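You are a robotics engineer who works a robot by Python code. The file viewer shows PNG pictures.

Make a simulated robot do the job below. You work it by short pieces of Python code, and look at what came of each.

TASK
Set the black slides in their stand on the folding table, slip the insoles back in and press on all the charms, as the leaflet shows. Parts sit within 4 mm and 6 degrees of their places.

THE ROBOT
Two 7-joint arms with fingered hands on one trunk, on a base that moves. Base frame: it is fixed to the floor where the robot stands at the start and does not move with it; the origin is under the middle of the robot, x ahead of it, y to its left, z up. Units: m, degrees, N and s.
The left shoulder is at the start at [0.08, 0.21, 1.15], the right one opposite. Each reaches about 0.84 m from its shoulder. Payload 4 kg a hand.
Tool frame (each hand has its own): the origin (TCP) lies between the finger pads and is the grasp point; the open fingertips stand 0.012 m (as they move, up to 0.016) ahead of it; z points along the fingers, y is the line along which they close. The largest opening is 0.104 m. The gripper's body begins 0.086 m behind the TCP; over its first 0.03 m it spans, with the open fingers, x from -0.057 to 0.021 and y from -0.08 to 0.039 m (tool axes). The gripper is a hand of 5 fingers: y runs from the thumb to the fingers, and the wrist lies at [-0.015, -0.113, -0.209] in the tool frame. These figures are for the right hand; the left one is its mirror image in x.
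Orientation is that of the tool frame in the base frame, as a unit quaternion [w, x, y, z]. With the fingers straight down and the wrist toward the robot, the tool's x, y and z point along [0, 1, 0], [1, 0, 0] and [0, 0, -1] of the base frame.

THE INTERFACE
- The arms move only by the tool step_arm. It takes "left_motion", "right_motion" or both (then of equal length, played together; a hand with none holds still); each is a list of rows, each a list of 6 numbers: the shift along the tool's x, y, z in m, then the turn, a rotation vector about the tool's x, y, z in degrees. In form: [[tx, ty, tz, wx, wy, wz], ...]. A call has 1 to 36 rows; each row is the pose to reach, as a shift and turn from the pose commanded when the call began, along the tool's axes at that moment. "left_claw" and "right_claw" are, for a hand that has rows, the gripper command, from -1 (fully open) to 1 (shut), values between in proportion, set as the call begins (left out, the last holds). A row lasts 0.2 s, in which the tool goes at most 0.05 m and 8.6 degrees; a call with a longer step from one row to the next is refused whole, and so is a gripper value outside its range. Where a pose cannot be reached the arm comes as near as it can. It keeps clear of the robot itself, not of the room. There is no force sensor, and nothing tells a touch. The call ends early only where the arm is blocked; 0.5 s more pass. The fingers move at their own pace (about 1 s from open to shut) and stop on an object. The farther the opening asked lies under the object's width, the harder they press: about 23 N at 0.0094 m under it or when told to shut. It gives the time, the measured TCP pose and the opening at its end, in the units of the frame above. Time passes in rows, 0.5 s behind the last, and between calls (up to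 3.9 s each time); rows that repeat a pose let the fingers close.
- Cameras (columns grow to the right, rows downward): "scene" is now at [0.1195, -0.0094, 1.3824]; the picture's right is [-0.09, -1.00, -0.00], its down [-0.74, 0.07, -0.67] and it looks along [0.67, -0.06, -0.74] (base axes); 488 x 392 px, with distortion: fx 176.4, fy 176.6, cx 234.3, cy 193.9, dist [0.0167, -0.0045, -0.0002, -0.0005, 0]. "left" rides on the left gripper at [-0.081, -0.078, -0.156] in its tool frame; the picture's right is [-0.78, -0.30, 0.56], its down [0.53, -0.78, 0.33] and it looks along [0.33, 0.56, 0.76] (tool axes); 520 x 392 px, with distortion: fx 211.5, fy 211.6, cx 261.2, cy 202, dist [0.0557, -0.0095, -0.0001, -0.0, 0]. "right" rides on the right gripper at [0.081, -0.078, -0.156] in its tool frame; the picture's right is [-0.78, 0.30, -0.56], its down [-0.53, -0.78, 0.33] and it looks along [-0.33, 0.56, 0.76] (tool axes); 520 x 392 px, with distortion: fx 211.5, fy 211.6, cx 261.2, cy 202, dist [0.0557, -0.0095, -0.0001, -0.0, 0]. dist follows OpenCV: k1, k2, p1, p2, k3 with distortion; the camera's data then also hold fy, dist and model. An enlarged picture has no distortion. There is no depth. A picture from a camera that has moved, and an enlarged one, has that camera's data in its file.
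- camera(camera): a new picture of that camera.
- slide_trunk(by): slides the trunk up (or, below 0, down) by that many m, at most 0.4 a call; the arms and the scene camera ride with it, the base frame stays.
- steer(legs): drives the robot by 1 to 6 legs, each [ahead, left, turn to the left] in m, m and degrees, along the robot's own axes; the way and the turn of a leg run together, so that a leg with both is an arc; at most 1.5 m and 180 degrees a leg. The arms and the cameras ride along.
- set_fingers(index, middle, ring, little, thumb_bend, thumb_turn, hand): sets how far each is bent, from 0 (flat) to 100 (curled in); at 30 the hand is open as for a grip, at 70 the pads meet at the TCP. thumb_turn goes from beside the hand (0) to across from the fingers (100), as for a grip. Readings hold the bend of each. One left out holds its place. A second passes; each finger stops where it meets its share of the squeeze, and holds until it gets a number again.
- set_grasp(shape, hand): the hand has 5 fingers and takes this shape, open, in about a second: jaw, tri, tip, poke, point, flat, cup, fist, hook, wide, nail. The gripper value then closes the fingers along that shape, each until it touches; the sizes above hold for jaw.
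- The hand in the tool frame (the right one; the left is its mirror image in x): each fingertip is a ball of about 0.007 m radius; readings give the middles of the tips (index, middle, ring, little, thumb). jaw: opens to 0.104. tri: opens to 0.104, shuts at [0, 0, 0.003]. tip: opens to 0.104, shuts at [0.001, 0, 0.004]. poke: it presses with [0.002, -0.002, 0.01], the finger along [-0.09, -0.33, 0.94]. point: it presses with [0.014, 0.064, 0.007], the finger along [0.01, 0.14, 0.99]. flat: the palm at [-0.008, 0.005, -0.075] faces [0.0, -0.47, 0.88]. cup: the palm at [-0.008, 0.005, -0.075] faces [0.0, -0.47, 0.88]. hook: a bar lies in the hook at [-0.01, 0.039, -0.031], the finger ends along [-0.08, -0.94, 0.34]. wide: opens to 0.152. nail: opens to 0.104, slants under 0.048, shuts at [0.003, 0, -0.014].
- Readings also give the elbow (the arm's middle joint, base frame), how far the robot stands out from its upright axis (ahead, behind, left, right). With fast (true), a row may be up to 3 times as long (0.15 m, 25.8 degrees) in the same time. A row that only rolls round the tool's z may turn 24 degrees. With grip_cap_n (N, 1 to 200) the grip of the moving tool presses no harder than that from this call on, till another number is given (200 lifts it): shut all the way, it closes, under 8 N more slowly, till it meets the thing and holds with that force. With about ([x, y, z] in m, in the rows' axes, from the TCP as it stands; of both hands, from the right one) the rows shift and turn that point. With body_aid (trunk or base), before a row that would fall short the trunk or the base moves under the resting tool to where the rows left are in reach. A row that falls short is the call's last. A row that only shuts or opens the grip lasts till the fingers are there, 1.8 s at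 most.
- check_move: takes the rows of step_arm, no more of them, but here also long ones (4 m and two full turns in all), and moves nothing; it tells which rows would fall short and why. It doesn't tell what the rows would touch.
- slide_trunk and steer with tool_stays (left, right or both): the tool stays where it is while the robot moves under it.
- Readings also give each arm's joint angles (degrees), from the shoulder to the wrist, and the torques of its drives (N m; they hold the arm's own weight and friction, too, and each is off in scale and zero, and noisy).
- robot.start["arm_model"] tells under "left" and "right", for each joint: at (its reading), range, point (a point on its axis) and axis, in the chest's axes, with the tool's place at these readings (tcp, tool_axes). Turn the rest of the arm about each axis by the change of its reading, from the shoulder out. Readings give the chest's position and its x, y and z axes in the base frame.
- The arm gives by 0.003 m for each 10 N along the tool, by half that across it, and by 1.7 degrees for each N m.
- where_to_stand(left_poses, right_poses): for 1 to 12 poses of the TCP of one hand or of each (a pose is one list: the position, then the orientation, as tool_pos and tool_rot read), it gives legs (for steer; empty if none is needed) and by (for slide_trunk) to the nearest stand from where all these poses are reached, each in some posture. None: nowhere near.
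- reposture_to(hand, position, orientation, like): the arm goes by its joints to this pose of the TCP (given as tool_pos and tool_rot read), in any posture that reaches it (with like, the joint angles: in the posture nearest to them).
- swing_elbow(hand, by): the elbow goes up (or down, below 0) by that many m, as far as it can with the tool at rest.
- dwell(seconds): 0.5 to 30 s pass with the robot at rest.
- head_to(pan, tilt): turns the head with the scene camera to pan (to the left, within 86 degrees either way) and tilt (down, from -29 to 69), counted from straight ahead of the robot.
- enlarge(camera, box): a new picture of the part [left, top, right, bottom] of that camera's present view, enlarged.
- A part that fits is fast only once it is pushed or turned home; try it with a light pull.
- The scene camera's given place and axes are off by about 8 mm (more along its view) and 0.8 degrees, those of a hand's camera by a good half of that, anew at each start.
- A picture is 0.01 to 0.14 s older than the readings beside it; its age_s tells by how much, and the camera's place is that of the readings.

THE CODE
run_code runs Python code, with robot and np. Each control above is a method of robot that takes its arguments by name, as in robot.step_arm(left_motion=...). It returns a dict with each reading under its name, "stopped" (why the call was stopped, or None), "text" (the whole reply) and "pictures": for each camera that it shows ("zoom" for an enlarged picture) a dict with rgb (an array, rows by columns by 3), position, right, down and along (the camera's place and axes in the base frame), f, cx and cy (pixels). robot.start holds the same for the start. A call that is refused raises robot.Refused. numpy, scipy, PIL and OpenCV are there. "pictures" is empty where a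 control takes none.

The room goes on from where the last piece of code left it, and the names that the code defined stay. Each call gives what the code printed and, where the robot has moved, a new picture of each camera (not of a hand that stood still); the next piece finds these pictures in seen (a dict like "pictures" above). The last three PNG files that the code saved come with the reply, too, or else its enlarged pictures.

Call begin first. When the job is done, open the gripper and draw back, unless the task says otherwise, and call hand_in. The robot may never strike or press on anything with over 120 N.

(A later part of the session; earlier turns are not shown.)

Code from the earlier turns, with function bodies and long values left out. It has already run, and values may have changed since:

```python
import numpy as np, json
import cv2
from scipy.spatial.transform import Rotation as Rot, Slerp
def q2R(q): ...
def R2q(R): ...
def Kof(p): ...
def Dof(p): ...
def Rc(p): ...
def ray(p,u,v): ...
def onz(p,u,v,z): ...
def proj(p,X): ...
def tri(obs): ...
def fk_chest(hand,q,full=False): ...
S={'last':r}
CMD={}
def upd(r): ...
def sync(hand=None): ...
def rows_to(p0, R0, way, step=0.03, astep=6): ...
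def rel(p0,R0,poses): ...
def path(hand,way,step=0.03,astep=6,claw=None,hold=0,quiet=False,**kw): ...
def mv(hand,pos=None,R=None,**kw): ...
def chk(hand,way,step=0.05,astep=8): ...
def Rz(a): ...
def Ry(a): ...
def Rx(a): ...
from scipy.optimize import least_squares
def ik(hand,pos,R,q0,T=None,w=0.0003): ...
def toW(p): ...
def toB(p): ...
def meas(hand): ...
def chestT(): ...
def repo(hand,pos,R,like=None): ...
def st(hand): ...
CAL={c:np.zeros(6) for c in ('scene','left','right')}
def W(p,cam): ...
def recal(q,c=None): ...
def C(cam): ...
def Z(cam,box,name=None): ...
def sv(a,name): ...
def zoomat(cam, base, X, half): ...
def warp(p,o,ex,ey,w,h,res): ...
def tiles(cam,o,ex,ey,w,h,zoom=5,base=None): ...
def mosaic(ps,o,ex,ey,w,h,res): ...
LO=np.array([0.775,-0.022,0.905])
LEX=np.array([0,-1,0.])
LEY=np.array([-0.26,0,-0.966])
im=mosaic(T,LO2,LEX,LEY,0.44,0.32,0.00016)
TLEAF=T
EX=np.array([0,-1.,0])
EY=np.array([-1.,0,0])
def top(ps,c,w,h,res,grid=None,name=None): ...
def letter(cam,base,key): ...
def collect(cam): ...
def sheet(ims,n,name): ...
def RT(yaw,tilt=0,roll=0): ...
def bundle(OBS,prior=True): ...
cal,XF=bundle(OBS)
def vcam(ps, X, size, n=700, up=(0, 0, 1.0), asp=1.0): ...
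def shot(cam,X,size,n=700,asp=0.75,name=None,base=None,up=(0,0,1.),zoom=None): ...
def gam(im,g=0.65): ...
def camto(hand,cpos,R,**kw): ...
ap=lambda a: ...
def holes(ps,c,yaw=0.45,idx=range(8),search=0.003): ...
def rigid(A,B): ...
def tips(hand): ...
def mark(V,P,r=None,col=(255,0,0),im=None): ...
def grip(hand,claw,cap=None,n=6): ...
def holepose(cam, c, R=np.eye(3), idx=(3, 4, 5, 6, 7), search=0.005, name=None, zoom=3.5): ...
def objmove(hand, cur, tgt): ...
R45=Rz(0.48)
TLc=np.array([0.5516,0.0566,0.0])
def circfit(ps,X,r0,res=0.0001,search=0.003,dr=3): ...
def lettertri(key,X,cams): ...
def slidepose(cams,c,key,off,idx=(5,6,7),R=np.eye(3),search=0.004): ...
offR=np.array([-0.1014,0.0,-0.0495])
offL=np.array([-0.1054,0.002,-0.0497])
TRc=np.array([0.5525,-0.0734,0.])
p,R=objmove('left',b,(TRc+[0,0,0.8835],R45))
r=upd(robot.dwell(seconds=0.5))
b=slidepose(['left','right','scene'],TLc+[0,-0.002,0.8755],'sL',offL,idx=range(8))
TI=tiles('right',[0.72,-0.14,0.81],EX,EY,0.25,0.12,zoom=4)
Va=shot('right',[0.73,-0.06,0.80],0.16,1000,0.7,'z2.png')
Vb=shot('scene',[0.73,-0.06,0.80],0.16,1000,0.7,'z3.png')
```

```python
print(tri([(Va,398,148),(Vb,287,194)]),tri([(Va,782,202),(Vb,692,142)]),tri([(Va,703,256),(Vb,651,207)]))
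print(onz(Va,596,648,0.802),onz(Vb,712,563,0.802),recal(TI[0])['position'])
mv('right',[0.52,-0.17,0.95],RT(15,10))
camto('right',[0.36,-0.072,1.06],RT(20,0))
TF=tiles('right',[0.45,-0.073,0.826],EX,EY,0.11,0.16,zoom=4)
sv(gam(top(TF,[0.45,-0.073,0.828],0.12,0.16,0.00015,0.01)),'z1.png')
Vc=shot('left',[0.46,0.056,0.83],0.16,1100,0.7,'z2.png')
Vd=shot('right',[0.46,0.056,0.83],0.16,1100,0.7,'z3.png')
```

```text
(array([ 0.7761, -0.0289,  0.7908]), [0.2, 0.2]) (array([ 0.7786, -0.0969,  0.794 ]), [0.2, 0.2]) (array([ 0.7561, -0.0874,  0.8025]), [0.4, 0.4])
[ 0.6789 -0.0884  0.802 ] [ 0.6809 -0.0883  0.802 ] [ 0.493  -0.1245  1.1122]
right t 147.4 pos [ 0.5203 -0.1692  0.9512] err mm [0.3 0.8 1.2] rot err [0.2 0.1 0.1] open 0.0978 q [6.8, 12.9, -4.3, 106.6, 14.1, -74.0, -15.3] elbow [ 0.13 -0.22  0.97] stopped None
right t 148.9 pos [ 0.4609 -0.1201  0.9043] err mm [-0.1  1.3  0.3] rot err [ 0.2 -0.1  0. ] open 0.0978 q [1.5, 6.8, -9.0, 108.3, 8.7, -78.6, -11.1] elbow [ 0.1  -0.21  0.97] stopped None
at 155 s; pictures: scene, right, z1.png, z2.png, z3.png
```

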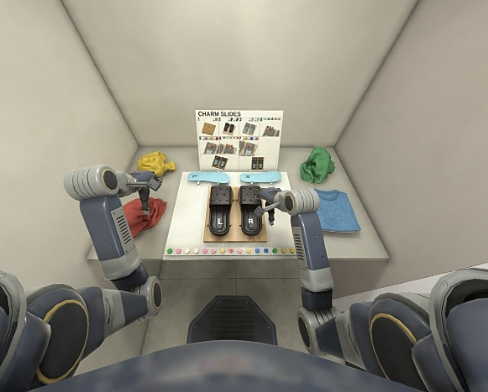

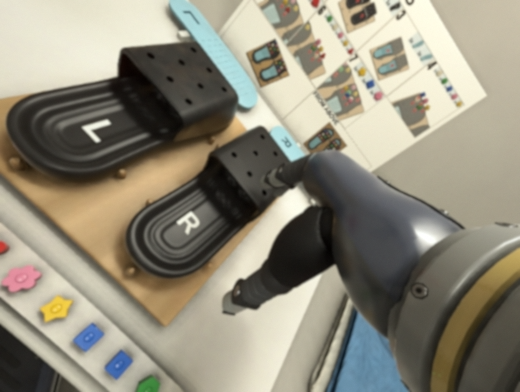

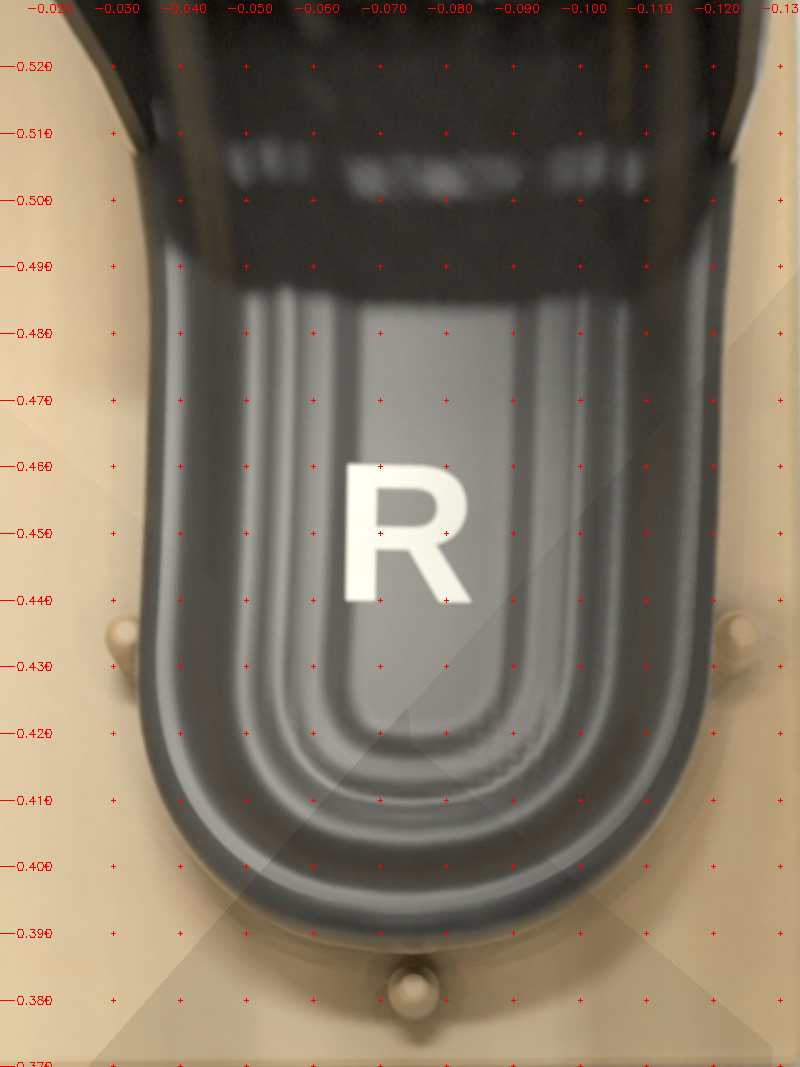

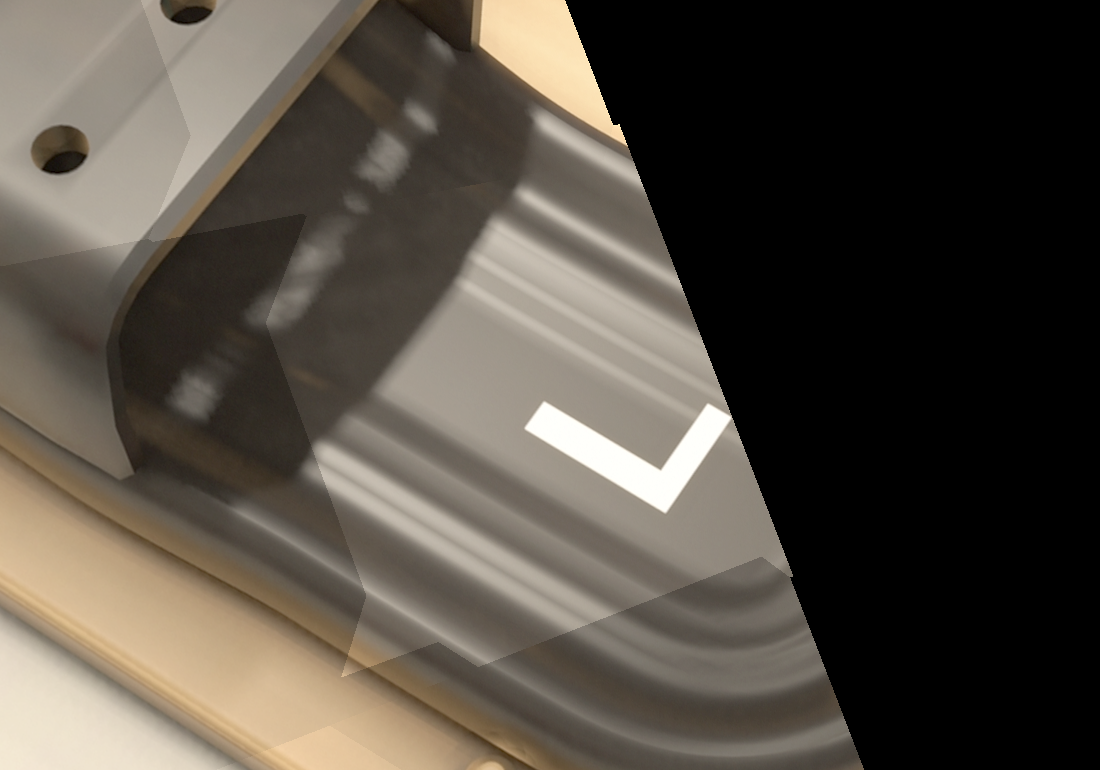

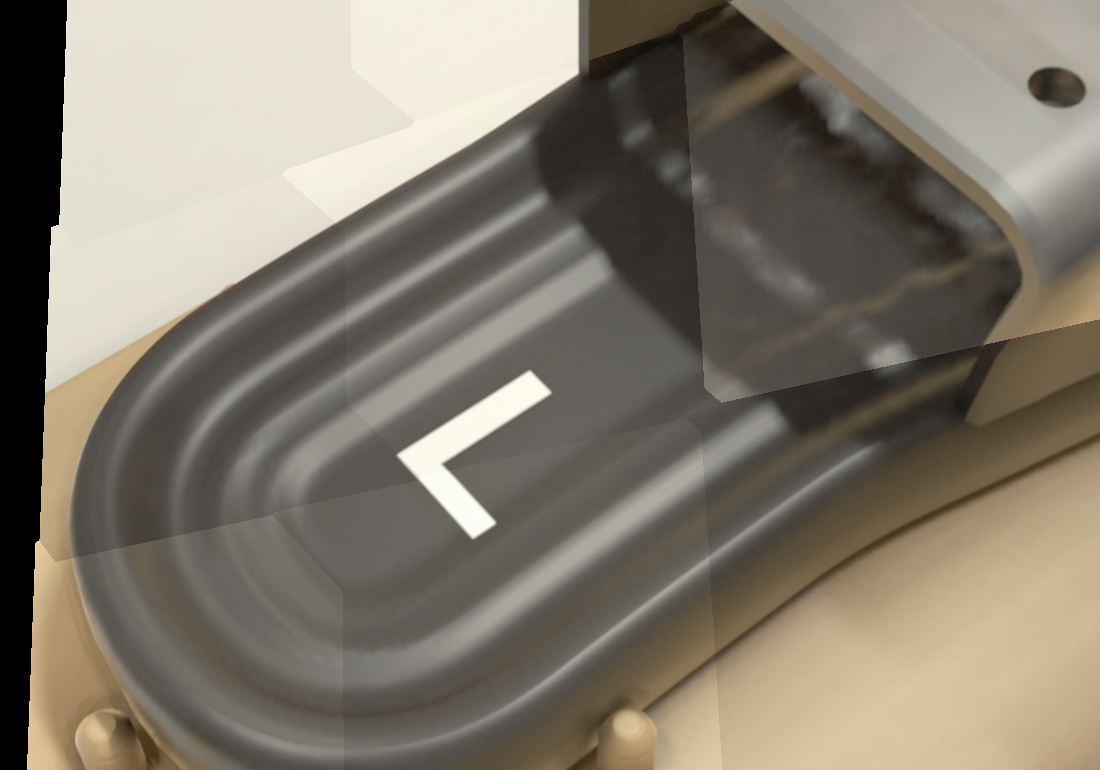

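```python
from scipy.spatial import cKDTree
o=LO+LEX*((1100-766)*.0003)+LEY*((722-566)*.0003)
imf=mosaic(TLEAF,o,LEX,LEY,0.11,0.11,0.0001)
def tealmask(im,thr=1.25):
    f=cv2.GaussianBlur(im.astype(np.float32),(0,0),1.0)+4
    return ((f[...,1]+f[...,2])/2/f[...,0]>thr)&(f[...,1]>60)
f=cv2.GaussianBlur(imf.astype(np.float32),(0,0),1.0)
m=((f[...,2]-f[...,0])>10)&(f[...,1]>75)&((f[...,1]-f[...,0])>12)
n,lab,stt,cen=cv2.connectedComponentsWithStats(m.astype(np.uint8))
PL={'L':[],'R':[]};vis=imf.copy()
for i in range(1,n):
    if stt[i,4]>2000 and 300<cen[i][1]<900:
        c=max(cv2.findContours((lab==i).astype(np.uint8),cv2.RETR_EXTERNAL,cv2.CHAIN_APPROX_NONE)[0],key=len)[:,0,:]
        c=c[(c[:,1]<385)|(c[:,1]>625)]
        for q in c: vis[q[1],q[0]]=(255,0,0)
        PL['L' if cen[i][0]<440 else 'R'].append(ap(c))
for k in PL: PL[k]=np.vstack(PL[k]);print(k,PL[k].min(0),PL[k].max(0))
sv(vis[260:940,140:780],'z1.png')
def outline(ps,c,w,h,res=0.0003):
    im=mosaic(ps,np.array(c,float),EX,EY,w,h,res);m=tealmask(im,1.12)
    m=cv2.morphologyEx(m.astype(np.uint8),cv2.MORPH_OPEN,np.ones((3,3)))
    cs=cv2.findContours(m,cv2.RETR_EXTERNAL,cv2.CHAIN_APPROX_NONE)[0];cc=max(cs,key=cv2.contourArea)[:,0,:]
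    return np.c_[c[0]+h/2-(cc[:,1]+.5)*res,c[1]+w/2-(cc[:,0]+.5)*res],im,cc
OR,im,cc=outline(TI,[0.715,-0.143,0.8075],0.24,0.1)
for q in cc: im[q[1],q[0]]=(255,0,0)
sv(im,'z2.png');print(OR.min(0),OR.max(0))
def icp(model,pts,x0,fs=0.5):
    tr=cKDTree(model)
    def f(x):
        R=Rz(x[2])[:2,:2];return tr.query((pts-x[:2]/1000)@R)[0]*1000
    s=least_squares(f,np.array(x0,float)*[1000,1000,1],loss='soft_l1',f_scale=fs,diff_step=None,x_scale=1,method='trf',jac='3-point')
    return s.x/[1000,1000,1],np.median(s.fun)
gR=np.array([0.708,-0.071])
MR=(OR-gR)@Rz(-90+0.48)[:2,:2]   # insole frame: origin at the grip, x to the toe
ML=MR*[1,-1]
print(MR.min(0),MR.max(0))
for x in (0,0.01,0.03,0.06,0.09,0.12,0.15):
    k=abs(MR[:,0]-x)<0.001;print(x,MR[k,1].min(),MR[k,1].max())
print('R',icp(MR,PL['R'],[0.438,-0.076,0.48]));print('L',icp(ML,PL['L'],[0.437,0.057,0.48]))
def Tch(dx=0,dy=0,z=1.27):
    T=np.eye(4);T[:3,3]=[0.003+dx,dy,z];return T
for z in (1.2,1.27,1.34):
  print('trunk',z)
  for hand,pos,yaw,d in [('right',[0.708,-0.071,0.81],0,(0,0)),('right',[0.313,-0.075,0.85],90,(0,0)),('right',[0.438,-0.075,0.84],90,(0,0)),('left',[0.71,0.2,0.81],0,(0,0)),('left',[0.313,0.057,0.85],90,(0,0)),('left',[0.438,0.057,0.84],90,(0,0)),('right',[0.71,0.2,0.81],0,(0.05,0.15)),('right',[0.313,0.057,0.85],90,(0.05,0.15))]:
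    print(hand,pos,yaw,d,ik(hand,np.array(pos),RT(yaw),[5,25,-10,90,10,-85,0],Tch(*d,z)))
```

```text
Traceback (most recent call last):
  File "code39", line 17, in <module>
    PL['L' if cen[i][0]<440 else 'R'].append(ap(c))
                                             ~~^^^
  File "code20", line 6, in <lambda>
    ap=lambda a: cv2.perspectiveTransform(np.array(a,float)[None],Hm)[0]
                 ~~~~~~~~~~~~~~~~~~~~~~~~~~~~~~~~~~~~~~~~~~~~~~~~~~~~^^^
TypeError: 'NoneType' object is not subscriptable
at 155 s; pictures: none, as the robot has not moved
```

```python
_c=CAL['right'];CAL['right']=np.zeros(6);imf=mosaic(TLEAF,o,LEX,LEY,0.11,0.11,0.0001);CAL['right']=_c
f=cv2.GaussianBlur(imf.astype(np.float32),(0,0),1.0)
m=((f[...,2]-f[...,0])>8)&(f[...,1]>72)&((f[...,1]-f[...,0])>10)
n,lab,stt,cen=cv2.connectedComponentsWithStats(m.astype(np.uint8))
PL={'L':[],'R':[]};vis=imf.copy()
for i in range(1,n):
    if stt[i,4]>2000 and 300<cen[i][1]<900:
        c=max(cv2.findContours((lab==i).astype(np.uint8),cv2.RETR_EXTERNAL,cv2.CHAIN_APPROX_NONE)[0],key=len)[:,0,:]
        c=c[(c[:,1]<385)|(c[:,1]>625)]
        if len(c)==0: continue
        for q in c: vis[q[1],q[0]]=(255,0,0)
        PL['L' if cen[i][0]<440 else 'R'].append(ap(c))
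for k in PL: PL[k]=np.vstack(PL[k]);print(k,PL[k].min(0),PL[k].max(0))
sv(vis[260:940,140:780],'z1.png')
def outline(ps,c,w,h,res=0.0003):
    im=mosaic(ps,np.array(c,float),EX,EY,w,h,res);m=tealmask(im,1.12)
    m=cv2.morphologyEx(m.astype(np.uint8),cv2.MORPH_OPEN,np.ones((3,3)))
    cs=cv2.findContours(m,cv2.RETR_EXTERNAL,cv2.CHAIN_APPROX_NONE)[0];cc=max(cs,key=cv2.contourArea)[:,0,:]
    return np.c_[c[0]+h/2-(cc[:,1]+.5)*res,c[1]+w/2-(cc[:,0]+.5)*res],im,cc
OR,im,cc=outline(TI,[0.715,-0.143,0.8065],0.24,0.1)
for q in cc: im[q[1],q[0]]=(255,0,0)
sv(im,'z2.png');print(OR.min(0),OR.max(0))
def icp(model,pts,x0,fs=0.5):
    tr=cKDTree(model)
    def f(x):
        R=Rz(x[2])[:2,:2];return tr.query((pts-x[:2]/1000)@R)[0]*1000
    from scipy.optimize import minimize
    s=minimize(lambda x:np.mean(np.minimum(f(x),2.5)**1.5),np.array(x0,float)*[1000,1000,1],method='Nelder-Mead',options=dict(initial_simplex=np.array(x0,float)*[1000,1000,1]+np.r_[np.zeros((1,3)),np.diag([3,3,2])],xatol=0.02))
    return s.x/[1000,1000,1],np.median(f(s.x))
gR=np.array([0.708,-0.071])
MR=(OR-gR)@Rz(-90+0.48)[:2,:2]
ML=MR*[1,-1]
print(MR.min(0),MR.max(0))
for x in (0,0.01,0.03,0.06,0.09,0.12,0.15):
    k=abs(MR[:,0]-x)<0.001;print(x,MR[k,1].min(),MR[k,1].max())
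print('R',icp(MR,PL['R'],[0.438,-0.076,0.48]));print('L',icp(ML,PL['L'],[0.437,0.057,0.48]))
def Tch(dx=0,dy=0,z=1.27):
    T=np.eye(4);T[:3,3]=[0.003+dx,dy,z];return T
for z in (1.2,1.27,1.34):
  print('trunk',z)
  for hand,pos,yaw,d in [('right',[0.708,-0.071,0.81],0,(0,0)),('right',[0.313,-0.075,0.85],90,(0,0)),('right',[0.438,-0.075,0.84],90,(0,0)),('left',[0.71,0.2,0.81],0,(0,0)),('left',[0.313,0.057,0.85],90,(0,0)),('left',[0.438,0.057,0.84],90,(0,0)),('right',[0.71,0.2,0.81],0,(0.05,0.15)),('right',[0.313,0.057,0.85],90,(0.05,0.15))]:
    print(hand,pos,yaw,d,ik(hand,np.array(pos),RT(yaw),[5,25,-10,90,10,-85,0],Tch(*d,z)))
```

```text
L [0.402  0.0218] [0.6161 0.0891]
R [ 0.4036 -0.1069] [ 0.6168 -0.0377]
[ 0.6764 -0.2514] [ 0.7568 -0.0339]
[-0.037  -0.0324] [0.1806 0.0475]
0 -0.02835780150623042 0.030757717286098843
0.01 -0.028740728054620166 0.030674780210192612
0.03 -0.02890911545115706 0.03050639281365572
0.06 -0.030960376758501475 0.032344941669699666
0.09 -0.032411659120878754 0.03809340664692743
0.12 -0.030563057285937084 0.044739326796881404
0.15 -0.025399491785329756 0.0472029870451368
R (array([ 0.4402, -0.0779,  2.344 ]), np.float64(1.0767963877718747))
L (array([ 0.4391,  0.0587, -1.0224]), np.float64(0.8441715001394385))
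trunk 1.2
right [0.708, -0.071, 0.81] 0 (0, 0) (array([ -9.1,  53.5, -13.4,  35.6,  -1.7, -53.4,  21.2]), 0.0, array([ 0.3081, -0.1768,  1.0071]))
right [0.313, -0.075, 0.85] 90 (0, 0) (array([   6. ,    2.5,  -11. ,  115.5,   40. , -109.2,  -68.4]), 0.0, array([ 0.0741, -0.212 ,  0.8999]))
right [0.438, -0.075, 0.84] 90 (0, 0) (array([   8.1,   24.3,  -15. ,   88.2,   44.3, -102.6,  -70.4]), 0.0, array([ 0.1848, -0.2289,  0.9194]))
left [0.71, 0.2, 0.81] 0 (0, 0) (array([  4. ,  50.1,  -9.7,  41.4,   5.6, -54.2,   2.9]), 0.0, array([0.2975, 0.2299, 0.9931]))
left [0.313, 0.057, 0.85] 90 (0, 0) (array([  77.1,  -44.6, -100.8,   95.7,  -82.5, -109.4,   96. ]), 0.0, array([0.0153, 0.0129, 0.9838]))
left [0.438, 0.057, 0.84] 90 (0, 0) (array([ -61.1,   39.5,   38.8,   72.4,  -61.9, -115. ,  100.1]), 0.0, array([0.1562, 0.0487, 0.959 ]))
right [0.71, 0.2, 0.81] 0 (0.05, 0.15) (array([-21.9,  53.1, -17.1,  36.9,  -8.3, -58.3,  38.7]), 0.0, array([0.3447, 0.0212, 1.0056]))
right [0.313, 0.057, 0.85] 90 (0.05, 0.15) (array([   3.3,   -8. ,   -3.6,  124.6,   39.7, -111. ,  -73. ]), 0.0, array([ 0.0692, -0.0566,  0.9061]))
trunk 1.27
right [0.708, -0.071, 0.81] 0 (0, 0) (array([-10.8,  55.3, -14.8,  18.8,  -2.3, -38.7,  24.5]), 0.0, array([ 0.3132, -0.1696,  1.0846]))
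right [0.313, -0.075, 0.85] 90 (0, 0) (array([  3.5,  -3.8,  -7.8, 106.6,  36.9, -97.8, -78.9]), 0.0, array([ 0.0409, -0.2092,  0.9724]))
right [0.438, -0.075, 0.84] 90 (0, 0) (array([  7.8,  19.7, -14.7,  79.9,  41.8, -93.2, -79. ]), 0.0, array([ 0.1623, -0.2252,  0.9818]))
left [0.71, 0.2, 0.81] 0 (0, 0) (array([  3. ,  50.7, -10.1,  26.9,   6.4, -40.5,   2.5]), 0.0, array([0.2997, 0.2263, 1.0652]))
left [0.313, 0.057, 0.85] 90 (0, 0) (array([ -99.4,   26.6,   67. ,   87.8,  -59.2, -115. ,  110.9]), 0.0, array([0.0419, 0.0887, 0.9983]))
left [0.438, 0.057, 0.84] 90 (0, 0) (array([ -41.7,   31.1,    6.3,   63.9,  -35.7, -115. ,  117.4]), 0.0, array([0.1822, 0.1177, 1.0033]))
right [0.71, 0.2, 0.81] 0 (0.05, 0.15) (array([-23.9,  54.5, -19.2,  20.7,  -9.8, -44.5,  44.7]), 0.0, array([0.3466, 0.0298, 1.0815]))
right [0.313, 0.057, 0.85] 90 (0.05, 0.15) (array([ -0.5, -14.4,  -0.2, 114.8,  37.5, -98. , -83.1]), 0.0, array([ 0.0367, -0.0597,  0.9847]))
trunk 1.34
right [0.708, -0.071, 0.81] 0 (0, 0) (array([-12.9,  56.9, -21.4,   2. ,  -1. , -21.8,  31.6]), 0.017, array([ 0.3171, -0.1618,  1.1615]))
right [0.313, -0.075, 0.85] 90 (0, 0) (array([  2.5,  -6.2,  -6.4,  95.1,  36.4, -86.8, -87.4]), 0.0, array([ 0.0284, -0.2089,  1.0443]))
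right [0.438, -0.075, 0.84] 90 (0, 0) (array([  6.8,  18.1, -13.9,  68.4,  41.4, -83.2, -87.4]), 0.0, array([ 0.1543, -0.2224,  1.0495]))
left [0.71, 0.2, 0.81] 0 (0, 0) (array([  0.6,  56.7, -12.8,   2. ,  12.1, -20.7,   0.2]), 0.0076, array([0.3204, 0.2184, 1.1596]))
left [0.313, 0.057, 0.85] 90 (0, 0) (array([ -71.3,   13.3,   25.7,   76.9,  -33. , -115. ,  130.4]), 0.0, array([0.0892, 0.1594, 1.0441]))
left [0.438, 0.057, 0.84] 90 (0, 0) (array([ -31.5,   30.8,  -12.6,   51.4,  -21.5, -106.2,  129.4]), 0.0, array([0.1996, 0.1434, 1.0727]))
right [0.71, 0.2, 0.81] 0 (0.05, 0.15) (array([-26.8,  56.9, -29. ,   2. ,  -7.3, -27.6,  55.2]), 0.0147, array([0.3508, 0.0418, 1.1626]))
right [0.313, 0.057, 0.85] 90 (0.05, 0.15) (array([ -1.8, -16.3,   0.8, 102.6,  37.4, -86.5, -91.4]), 0.0, array([ 0.0274, -0.0618,  1.058 ]))
at 155 s; pictures: z1.png, z2.png
```

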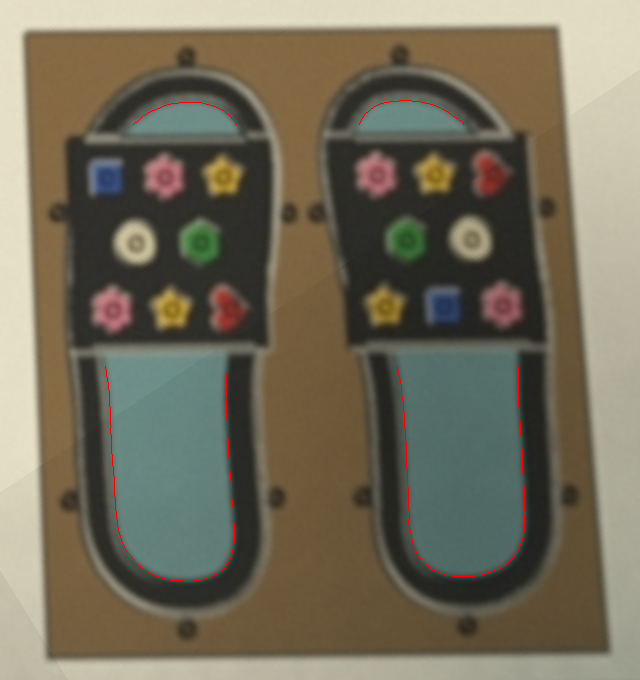

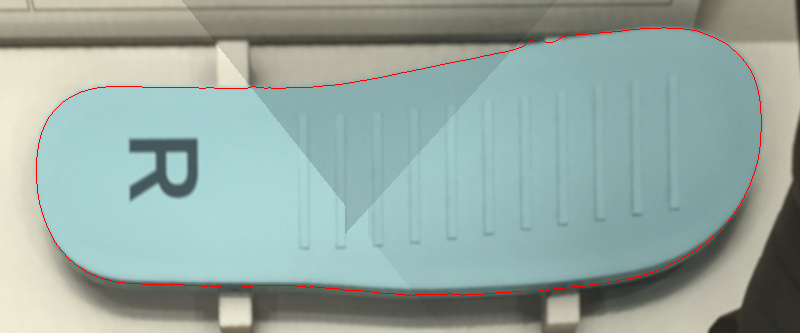

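```python
def outline(ps,c,w,h,res=0.0003,ex=EX,ey=EY):
    im=mosaic(ps,np.array(c,float),ex,ey,w,h,res);m=tealmask(im,1.12)
    g=cv2.GaussianBlur(im[...,1].astype(np.float32),(0,0),1);m&=g>0.72*np.percentile(g[m],25)
    m=cv2.morphologyEx(m.astype(np.uint8),cv2.MORPH_OPEN,np.ones((3,3)))
    cs=cv2.findContours(m,cv2.RETR_EXTERNAL,cv2.CHAIN_APPROX_NONE)[0];cc=max(cs,key=cv2.contourArea)[:,0,:]
    return np.array(c)+((cc[:,0]+.5)*res-w/2)[:,None]*ex+((cc[:,1]+.5)*res-h/2)[:,None]*ey,im,cc
OR,im,cc=outline(TI,[0.715,-0.143,0.8095],0.24,0.1)
MR=(OR[:,:2]-gR)@Rz(-90+0.48)[:2,:2];ML=MR*[1,-1];print(MR.min(0),MR.max(0))
for x in (-0.009,0,0.009):
    k=abs(MR[:,0]-x)<0.001;print(x,MR[k,1].min(),MR[k,1].max())
def sdist(M,P):
    c=(M*1e4).astype(np.float32).reshape(-1,1,2);return np.array([cv2.pointPolygonTest(c,(float(a),float(b)),True) for a,b in P*1e4])/10
for k,M,x0 in (('R',MR,[440,-77,0.48,1]),('L',ML,[439,58,0.48,1])):
    s=least_squares(lambda x:sdist(M,(PL[k][::4]-x[:2]/1000)@Rz(x[2])[:2,:2])-x[3],x0,diff_step=None,jac=lambda x,M=M,k=k:np.array([(sdist(M,(PL[k][::4]-(x+d)[:2]/1000)@Rz((x+d)[2])[:2,:2])-(x+d)[3]-sdist(M,(PL[k][::4]-(x-d)[:2]/1000)@Rz((x-d)[2])[:2,:2])+(x-d)[3])/0.4 for d in np.eye(4)*0.2]).T)
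    print(k,s.x,s.fun.std())
mv('right',[0.48,-0.12,0.96],RT(10))
upd(robot.slide_trunk(by=-0.05,tool_stays='both'));sync()
grip('right',-0.115,12,8)
grip('right',-0.5,12,6)
mv('right',[0.708,-0.071,0.96],RT(0.48))
mv('right',[0.708,-0.071,0.85],step=0.015,hold=2)
V=shot('right',[0.708,-0.071,0.82],0.16,900,0.9);sv(mark(V,tips('right')[[0,1,4]],0.007),'z1.png')
lettertri('iR',XF['iR'],('right','left'))
```

```text
[-0.0361 -0.0326] [0.1794 0.0448]
-0.009 -0.02918237258194813 0.02873318832044698
0 -0.029557759396164576 0.02835780150623042
0.009 -0.029933146210381026 0.028282404164497486
R [438.5888 -77.7707   0.5383   1.4917] 0.3360843740211259
L [437.4278  58.3471   0.8486   1.3358] 0.37989671048372575
right t 158.2 pos [ 0.4788 -0.1181  0.9605] err mm [-1.2  1.9  0.5] rot err [ 0.2  0.  -0.2] open 0.0978 q [-1.7, 16.4, -10.0, 110.5, 1.5, -89.5, 3.1] elbow [ 0.15 -0.21  0.98] stopped None
right t 162.4 pos [ 0.4795 -0.118   0.9594] err mm [ 1.3  0.5 -0.7] rot err [-0.2 -0.   0. ] open 0.0581 q [-1.4, 23.8, -10.6, 113.0, 2.9, -99.3, 4.1] elbow [ 0.18 -0.21  0.94] stopped None
  bend [47.0, 48.0, 95.0, 96.0, 48.0, 100.0] tips [[0.0083, 0.0363, 0.0037], [-0.0095, 0.0369, 0.0037], [-0.025, -0.0072, -0.0551], [-0.0362, -0.0085, -0.0623], [-0.0002, -0.037, 0.0032]]
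right t 164.0 pos [ 0.4795 -0.118   0.9594] err mm [ 1.3  0.5 -0.7] rot err [-0.2 -0.   0. ] open 0.0791 q [-1.4, 23.8, -10.6, 113.0, 2.9, -99.3, 4.1] elbow [ 0.18 -0.21  0.94] stopped None
  bend [40.0, 40.0, 95.0, 96.0, 40.0, 99.0] tips [[0.0087, 0.045, 0.0037], [-0.0091, 0.0465, 0.0041], [-0.025, -0.0072, -0.0551], [-0.0362, -0.0085, -0.0623], [-0.0001, -0.0471, 0.0027]]
right t 166.2 pos [ 0.7079 -0.0707  0.9608] err mm [-0.1  0.3  0.8] rot err [-0.3 -0.3  0.1] open 0.0791 q [-9.2, 59.8, -9.5, 50.1, -1.9, -73.4, 16.1] elbow [ 0.33 -0.17  1.05] stopped None
right t 169.2 pos [ 0.7108 -0.073   0.8514] err mm [ 2.8 -2.   1.4] rot err [-0.3 -0.3  0.1] open 0.0791 q [-9.5, 53.4, -9.9, 39.8, -3.4, -56.9, 18.5] elbow [ 0.31 -0.17  1.03] stopped None
iR (array([ 0.7163, -0.0733,  0.808 ]), [0.3, 0.3]) [array([ 0.7156, -0.0731,  0.8091]), array([ 0.7153, -0.0722,  0.8091])]
at 169 s; pictures: scene, right, z1.png
```

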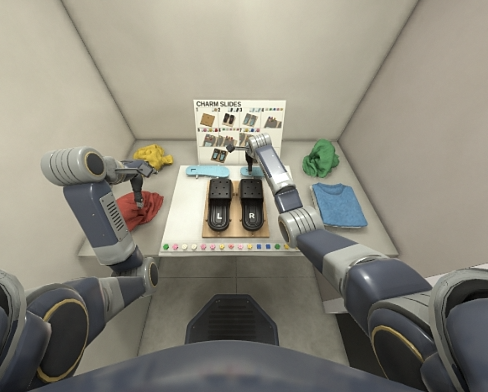

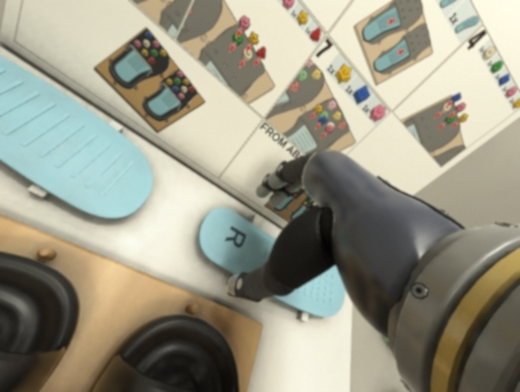

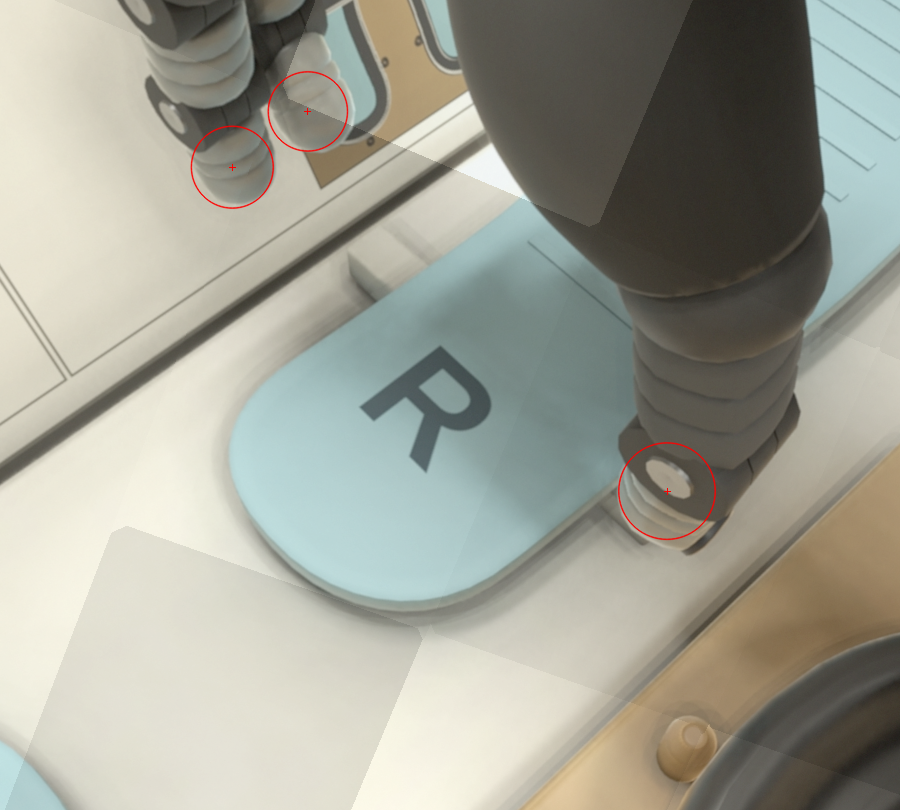

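```python
def fine(hand,pos,R=None,tol=0.0008,n=3,step=0.01,mask=(1,1,1),gain=0.8,rot=True):
    pos=np.array(pos,float);R=CMD[hand][1] if R is None else R
    for i in range(n):
        p,Rm=meas(hand);e=(pos-p)*mask;er=Rot.from_matrix(R@Rm.T).as_rotvec()
        if np.abs(e).max()<tol and (np.degrees(np.abs(er).max())<0.5 or not rot): break
        r=mv(hand,CMD[hand][0]+e*(gain if np.abs(e).max()<0.004 else 1),Rot.from_rotvec(er*0.7*rot).as_matrix()@CMD[hand][1],step=step,hold=1,quiet=True)
        if r['stopped']: break
    p,Rm=meas(hand);print(hand,'fine',p,'err',np.round((p-pos)*1000,1),np.round(Rot.from_matrix(Rm@R.T).as_rotvec(degrees=True),1),'cmd-off',np.round((CMD[hand][0]-pos)*1000,1),'n',i)
def claw_for(w): return 1-2*w/0.104
grip('right',claw_for(0.072),12,5)
Rg=RT(0.48)
fine('right',[0.7085,-0.0705,0.825],Rg)
fine('right',[0.7085,-0.0705,0.8098],Rg,step=0.005)
V=shot('right',[0.708,-0.071,0.81],0.12,900,0.9);sv(mark(V,tips('right')[[0,1,4]],0.007),'z1.png')
V=shot('left',[0.708,-0.071,0.81],0.12,900,0.9);sv(mark(V,tips('right')[[0,1,4]],0.007),'z2.png')
print(tips('right'))
```

```text
right t 170.5 pos [ 0.7109 -0.0726  0.8515] err mm [ 2.9 -1.6  1.5] rot err [-0.3 -0.3  0.1] open 0.0712 q [-9.5, 53.4, -9.9, 39.7, -3.4, -56.9, 18.5] elbow [ 0.31 -0.17  1.03] stopped None
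  bend [42.0, 43.0, 95.0, 96.0, 43.0, 99.0] tips [[0.0089, 0.0433, 0.0049], [-0.0095, 0.0438, 0.0042], [-0.025, -0.0072, -0.0551], [-0.037, -0.0083, -0.062], [0.0005, -0.0437, 0.0028]]
right fine [ 0.7074 -0.0708  0.8251] err [-1.1 -0.3  0.1] [ 0.2 -0.1 -0.5] cmd-off [-3.   1.3 -1.8] n 2
right fine [ 0.7082 -0.07    0.81  ] err [-0.3  0.5  0.2] [ 0.1 -0.1 -0. ] cmd-off [-1.9  1.6 -1.9] n 1
[[ 0.7515 -0.0607  0.8052]
 [ 0.7521 -0.0791  0.8059]
 [ 0.7011 -0.0951  0.8651]
 [ 0.7001 -0.1071  0.8719]
 [ 0.6645 -0.0698  0.8071]]
at 174 s; pictures: scene, right, z1.png, z2.png
```

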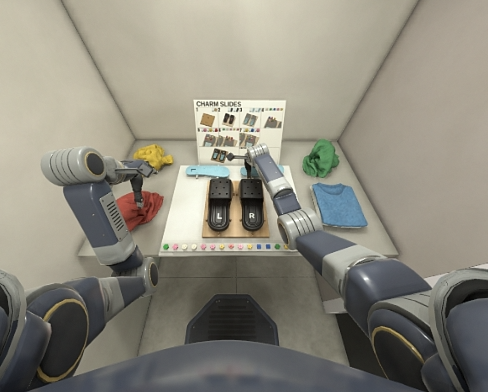

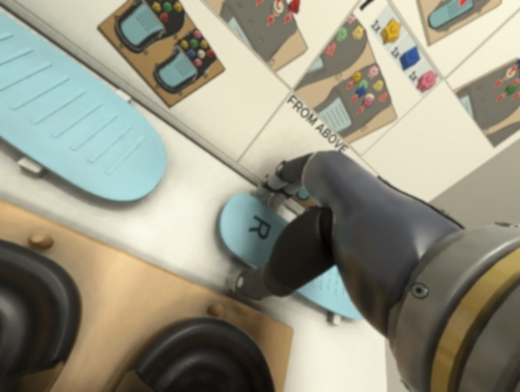

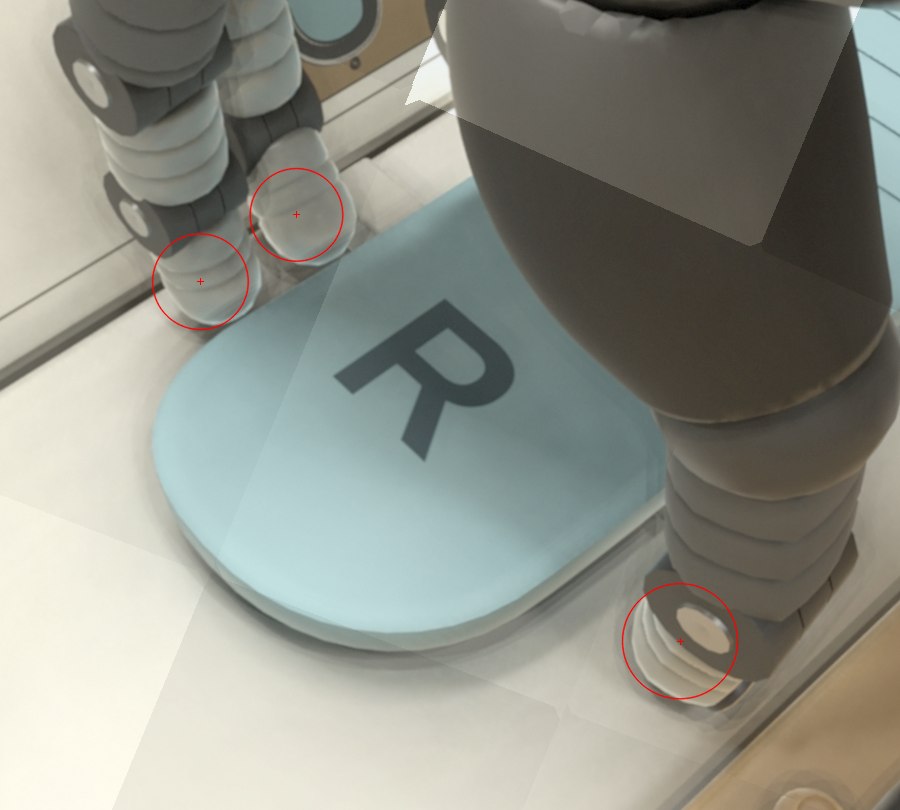

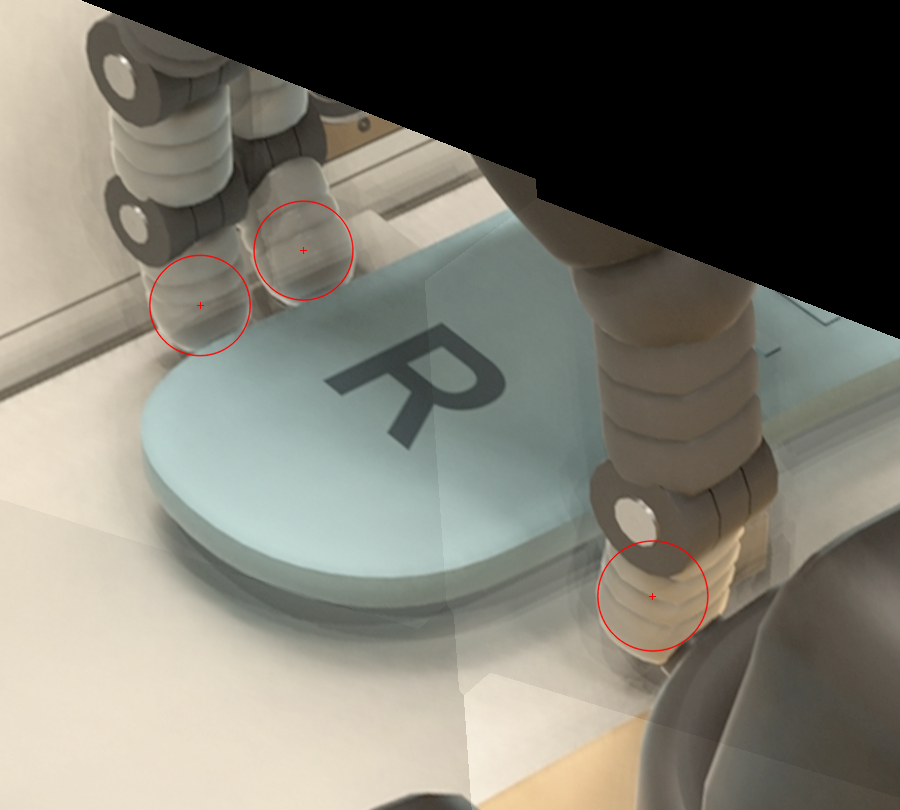

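```python
grip('right',1,12,10)
mv('right',CMD['right'][0]+[0,0,0.025],step=0.005,hold=2)
V=shot('right',[0.708,-0.11,0.83],0.25,1000,0.8,'z1.png')
V=shot('scene',[0.708,-0.14,0.83],0.28,1000,0.6,'z2.png')
lettertri('iR',XF['iR']+[0,0,0.025],('right','left'))
```

```text
right t 177.0 pos [ 0.7083 -0.0701  0.8102] err mm [ 1.7 -1.1  2.3] rot err [-0.2 -0.3 -0.1] open 0.0534 q [-10.1, 52.5, -9.9, 33.3, -3.9, -49.8, 19.8] elbow [ 0.3  -0.17  1.02] stopped None
  bend [50.0, 49.0, 100.0, 100.0, 49.0, 100.0] tips [[0.0093, 0.033, 0.0039], [-0.0091, 0.0342, 0.0042], [-0.0252, -0.0047, -0.0659], [-0.0373, -0.0059, -0.0708], [0.0008, -0.035, 0.0027]]
right t 178.5 pos [ 0.7083 -0.0711  0.8327] err mm [ 1.6 -2.1 -0.2] rot err [-0.  -0.3 -0.1] open 0.0531 q [-9.9, 52.7, -9.7, 37.6, -3.5, -54.2, 19.0] elbow [ 0.3  -0.17  1.02] stopped None
missing [True, True]
at 179 s; pictures: scene, right, z1.png, z2.png
```

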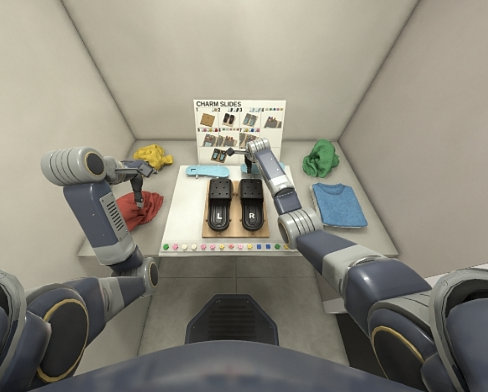

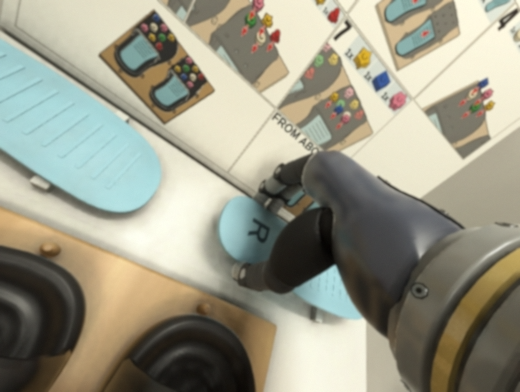

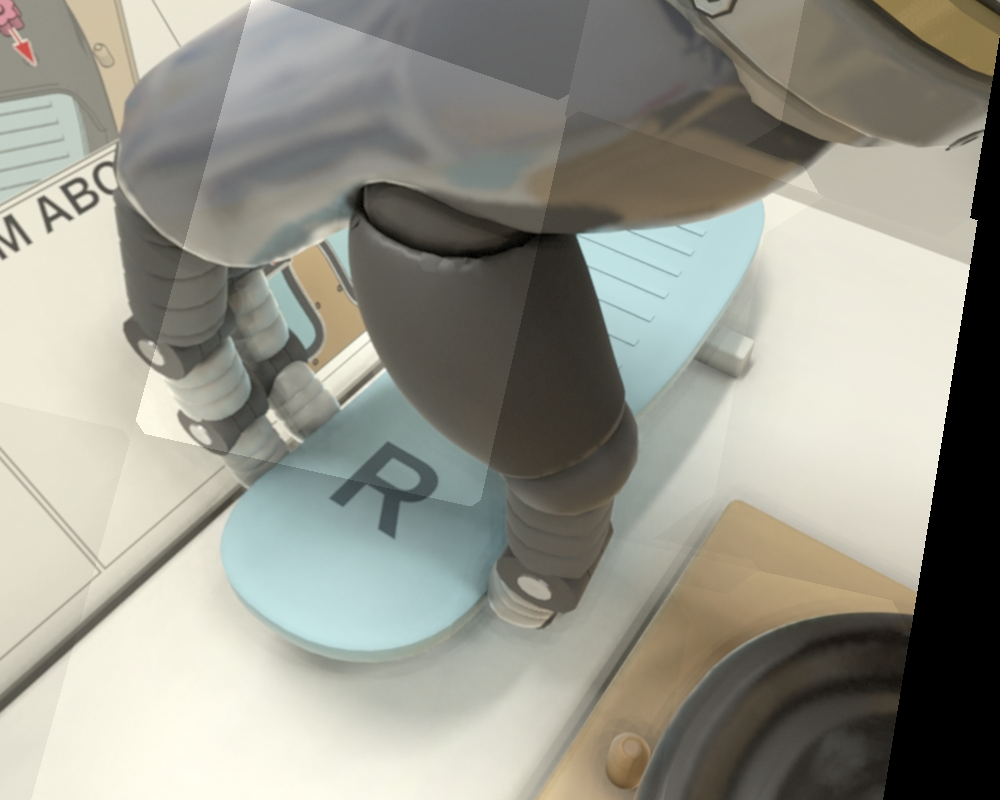

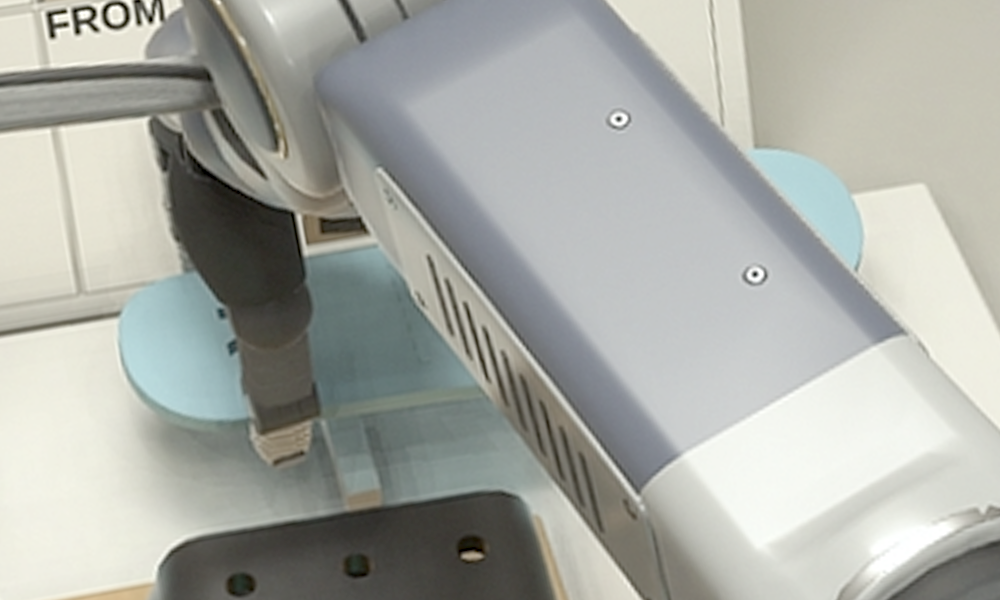

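```python
path('right',[([0.70,-0.072,0.93],RT(0.48)),([0.50,-0.075,0.935],RT(20)),([0.36,-0.077,0.93],RT(90.48))],step=0.02,astep=4,hold=2)
from scipy.ndimage import gaussian_filter1d
def resample(M,n=160):
    Ms=gaussian_filter1d(M,4,axis=0,mode='wrap');d=np.r_[0,np.cumsum(np.linalg.norm(np.diff(np.r_[Ms,Ms[:1]],axis=0),axis=1))]
    t=np.linspace(0,d[-1],n,endpoint=False);P=np.c_[np.interp(t,d,np.r_[Ms[:,0],Ms[0,0]]),np.interp(t,d,np.r_[Ms[:,1],Ms[0,1]])]
    Tn=np.roll(P,-1,0)-np.roll(P,1,0);N=np.c_[Tn[:,1],-Tn[:,0]];N/=np.linalg.norm(N,axis=1)[:,None]
    if ((P-P.mean(0))*N).sum()<0: N=-N
    return np.c_[P,np.zeros(n)],np.c_[N,np.zeros(n)]
def insolepose(M,p0,R0,cams,name=None,th=0.0055):
    P,N=resample(M);views=[]
    for cam in cams:
        c=p0+R0@[0.07,0,0];T=tiles(cam,c,R0@[0,-1,0],R0@[-1,0,0],0.11,0.25,zoom=3 if cam!='scene' else 6)
        a=(c,R0@[0,-1,0],R0@[-1,0,0],0.14,0.28,0.0003);im=mosaic(T,*a)
        f=cv2.GaussianBlur(im.astype(np.float32),(0,0),1)+4;k=((f[...,1]+f[...,2])/2/f[...,0]>(1.06 if cam=='left' else 1.1))&(f[...,1]>45)&(f[...,1]>f[...,2]*0.9)
        views.append((recal(T[0])['position'],a,im,k,1 if cam!='scene' else 0.5))
    def topix(X,o,a):
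        c,ex,ey,w,h,res=a;n=np.cross(ex,ey);Y=o+(X-o)*(((c-o)@n)/((X-o)@n))[:,None]
        return np.c_[((Y-c)@ex+w/2)/res-.5,((Y-c)@ey+h/2)/res-.5]
    def model(x,o):
        R=Rot.from_rotvec(x[3:]).as_matrix()@R0;X=p0+x[:3]+P@R.T;Nw=N@R.T
        return X-np.outer((((o-X)*Nw).sum(1)>0)*th,R[:,2]),Nw
    x=np.zeros(6)
    for rng in (40,20,10,6):
        ms=[]
        for o,a,im,k,wt in views:
            X,Nw=model(x,o);u=topix(X,o,a);nn=topix(X+Nw*1e-3,o,a)-u;nn/=np.linalg.norm(nn,axis=1)[:,None]
            t=np.arange(-rng-6,rng+7);q=(u[:,None]+nn[:,None]*t[None,:,None]).astype(np.float32)
            s=cv2.remap(k.astype(np.float32),q[...,0],q[...,1],1);cs=np.cumsum(s,1)
            e=(cs[:,6:-6]-cs[:,:-12])-(cs[:,12:]-cs[:,6:-6]);j=e.argmax(1);ok=e.max(1)>4.5
            ms.append((np.where(ok)[0],(u+nn*(t[6:-6][j]+.5)[:,None])[ok],nn[ok]))
        def f(x): return np.r_[np.concatenate([wt*((topix(model(x,o)[0][i],o,a)-q)*nn).sum(1)*0.3 for (o,a,im,k,wt),(i,q,nn) in zip(views,ms)]),x[3:5]*10]
        s=least_squares(f,x,loss='cauchy',f_scale=rng*0.05,x_scale=[1e-3]*3+[1e-2]*3);x=s.x
    R=Rot.from_rotvec(x[3:]).as_matrix()@R0;p=p0+x[:3]
    print('insole',p,'roll,pitch,yaw',np.round(Rot.from_matrix(R).as_euler('xyz',degrees=True),2),'toe',p+R@[0.179,0.01,0],'n',[len(m[0]) for m in ms],'med',np.round(np.median(np.abs(s.fun)),2))
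    if name:
        out=[]
        for o,a,im,k,wt in views:
            v=gam(im,0.8).copy()
            for u in topix(model(x,o)[0],o,a): cv2.circle(v,(int(round(u[0])),int(round(u[1]))),1,(255,0,0),-1)
            out.append(v)
        sv(np.hstack(out),name)
    return p,R
p,Rm=meas('right')
a=insolepose(MR,p+[0,0,-0.0005],R45,['right','left','scene'],'z1.png')
```

```text
right t 185.9 pos [ 0.3609 -0.079   0.9295] err mm [ 0.9 -2.  -0.5] rot err [-0.4 -0.2  0.2] open 0.0525 q [15.1, 20.5, -21.5, 111.4, 50.0, -115.4, -56.5] elbow [ 0.16 -0.24  0.93] stopped None
Traceback (most recent call last):
  File "code44", line 45, in <module>
    a=insolepose(MR,p+[0,0,-0.0005],R45,['right','left','scene'],'z1.png')
  File "code44", line 13, in insolepose
    c=p0+R0@[0.07,0,0];T=tiles(cam,c,R0@[0,-1,0],R0@[-1,0,0],0.11,0.25,zoom=3 if cam!='scene' else 6)
                         ~~~~~^^^^^^^^^^^^^^^^^^^^^^^^^^^^^^^^^^^^^^^^^^^^^^^^^^^^^^^^^^^^^^^^^^^^^^^
  File "code10", line 23, in tiles
    u,v=u[m],v[m];u0,u1,v0,v1=u.min(),u.max(),v.min(),v.max()
                              ~~~~~^^
ValueError: zero-size array to reduction operation minimum which has no identity
at 186 s; pictures: scene, right, 715_zoom.png, 716_zoom.png, 717_zoom.png
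```

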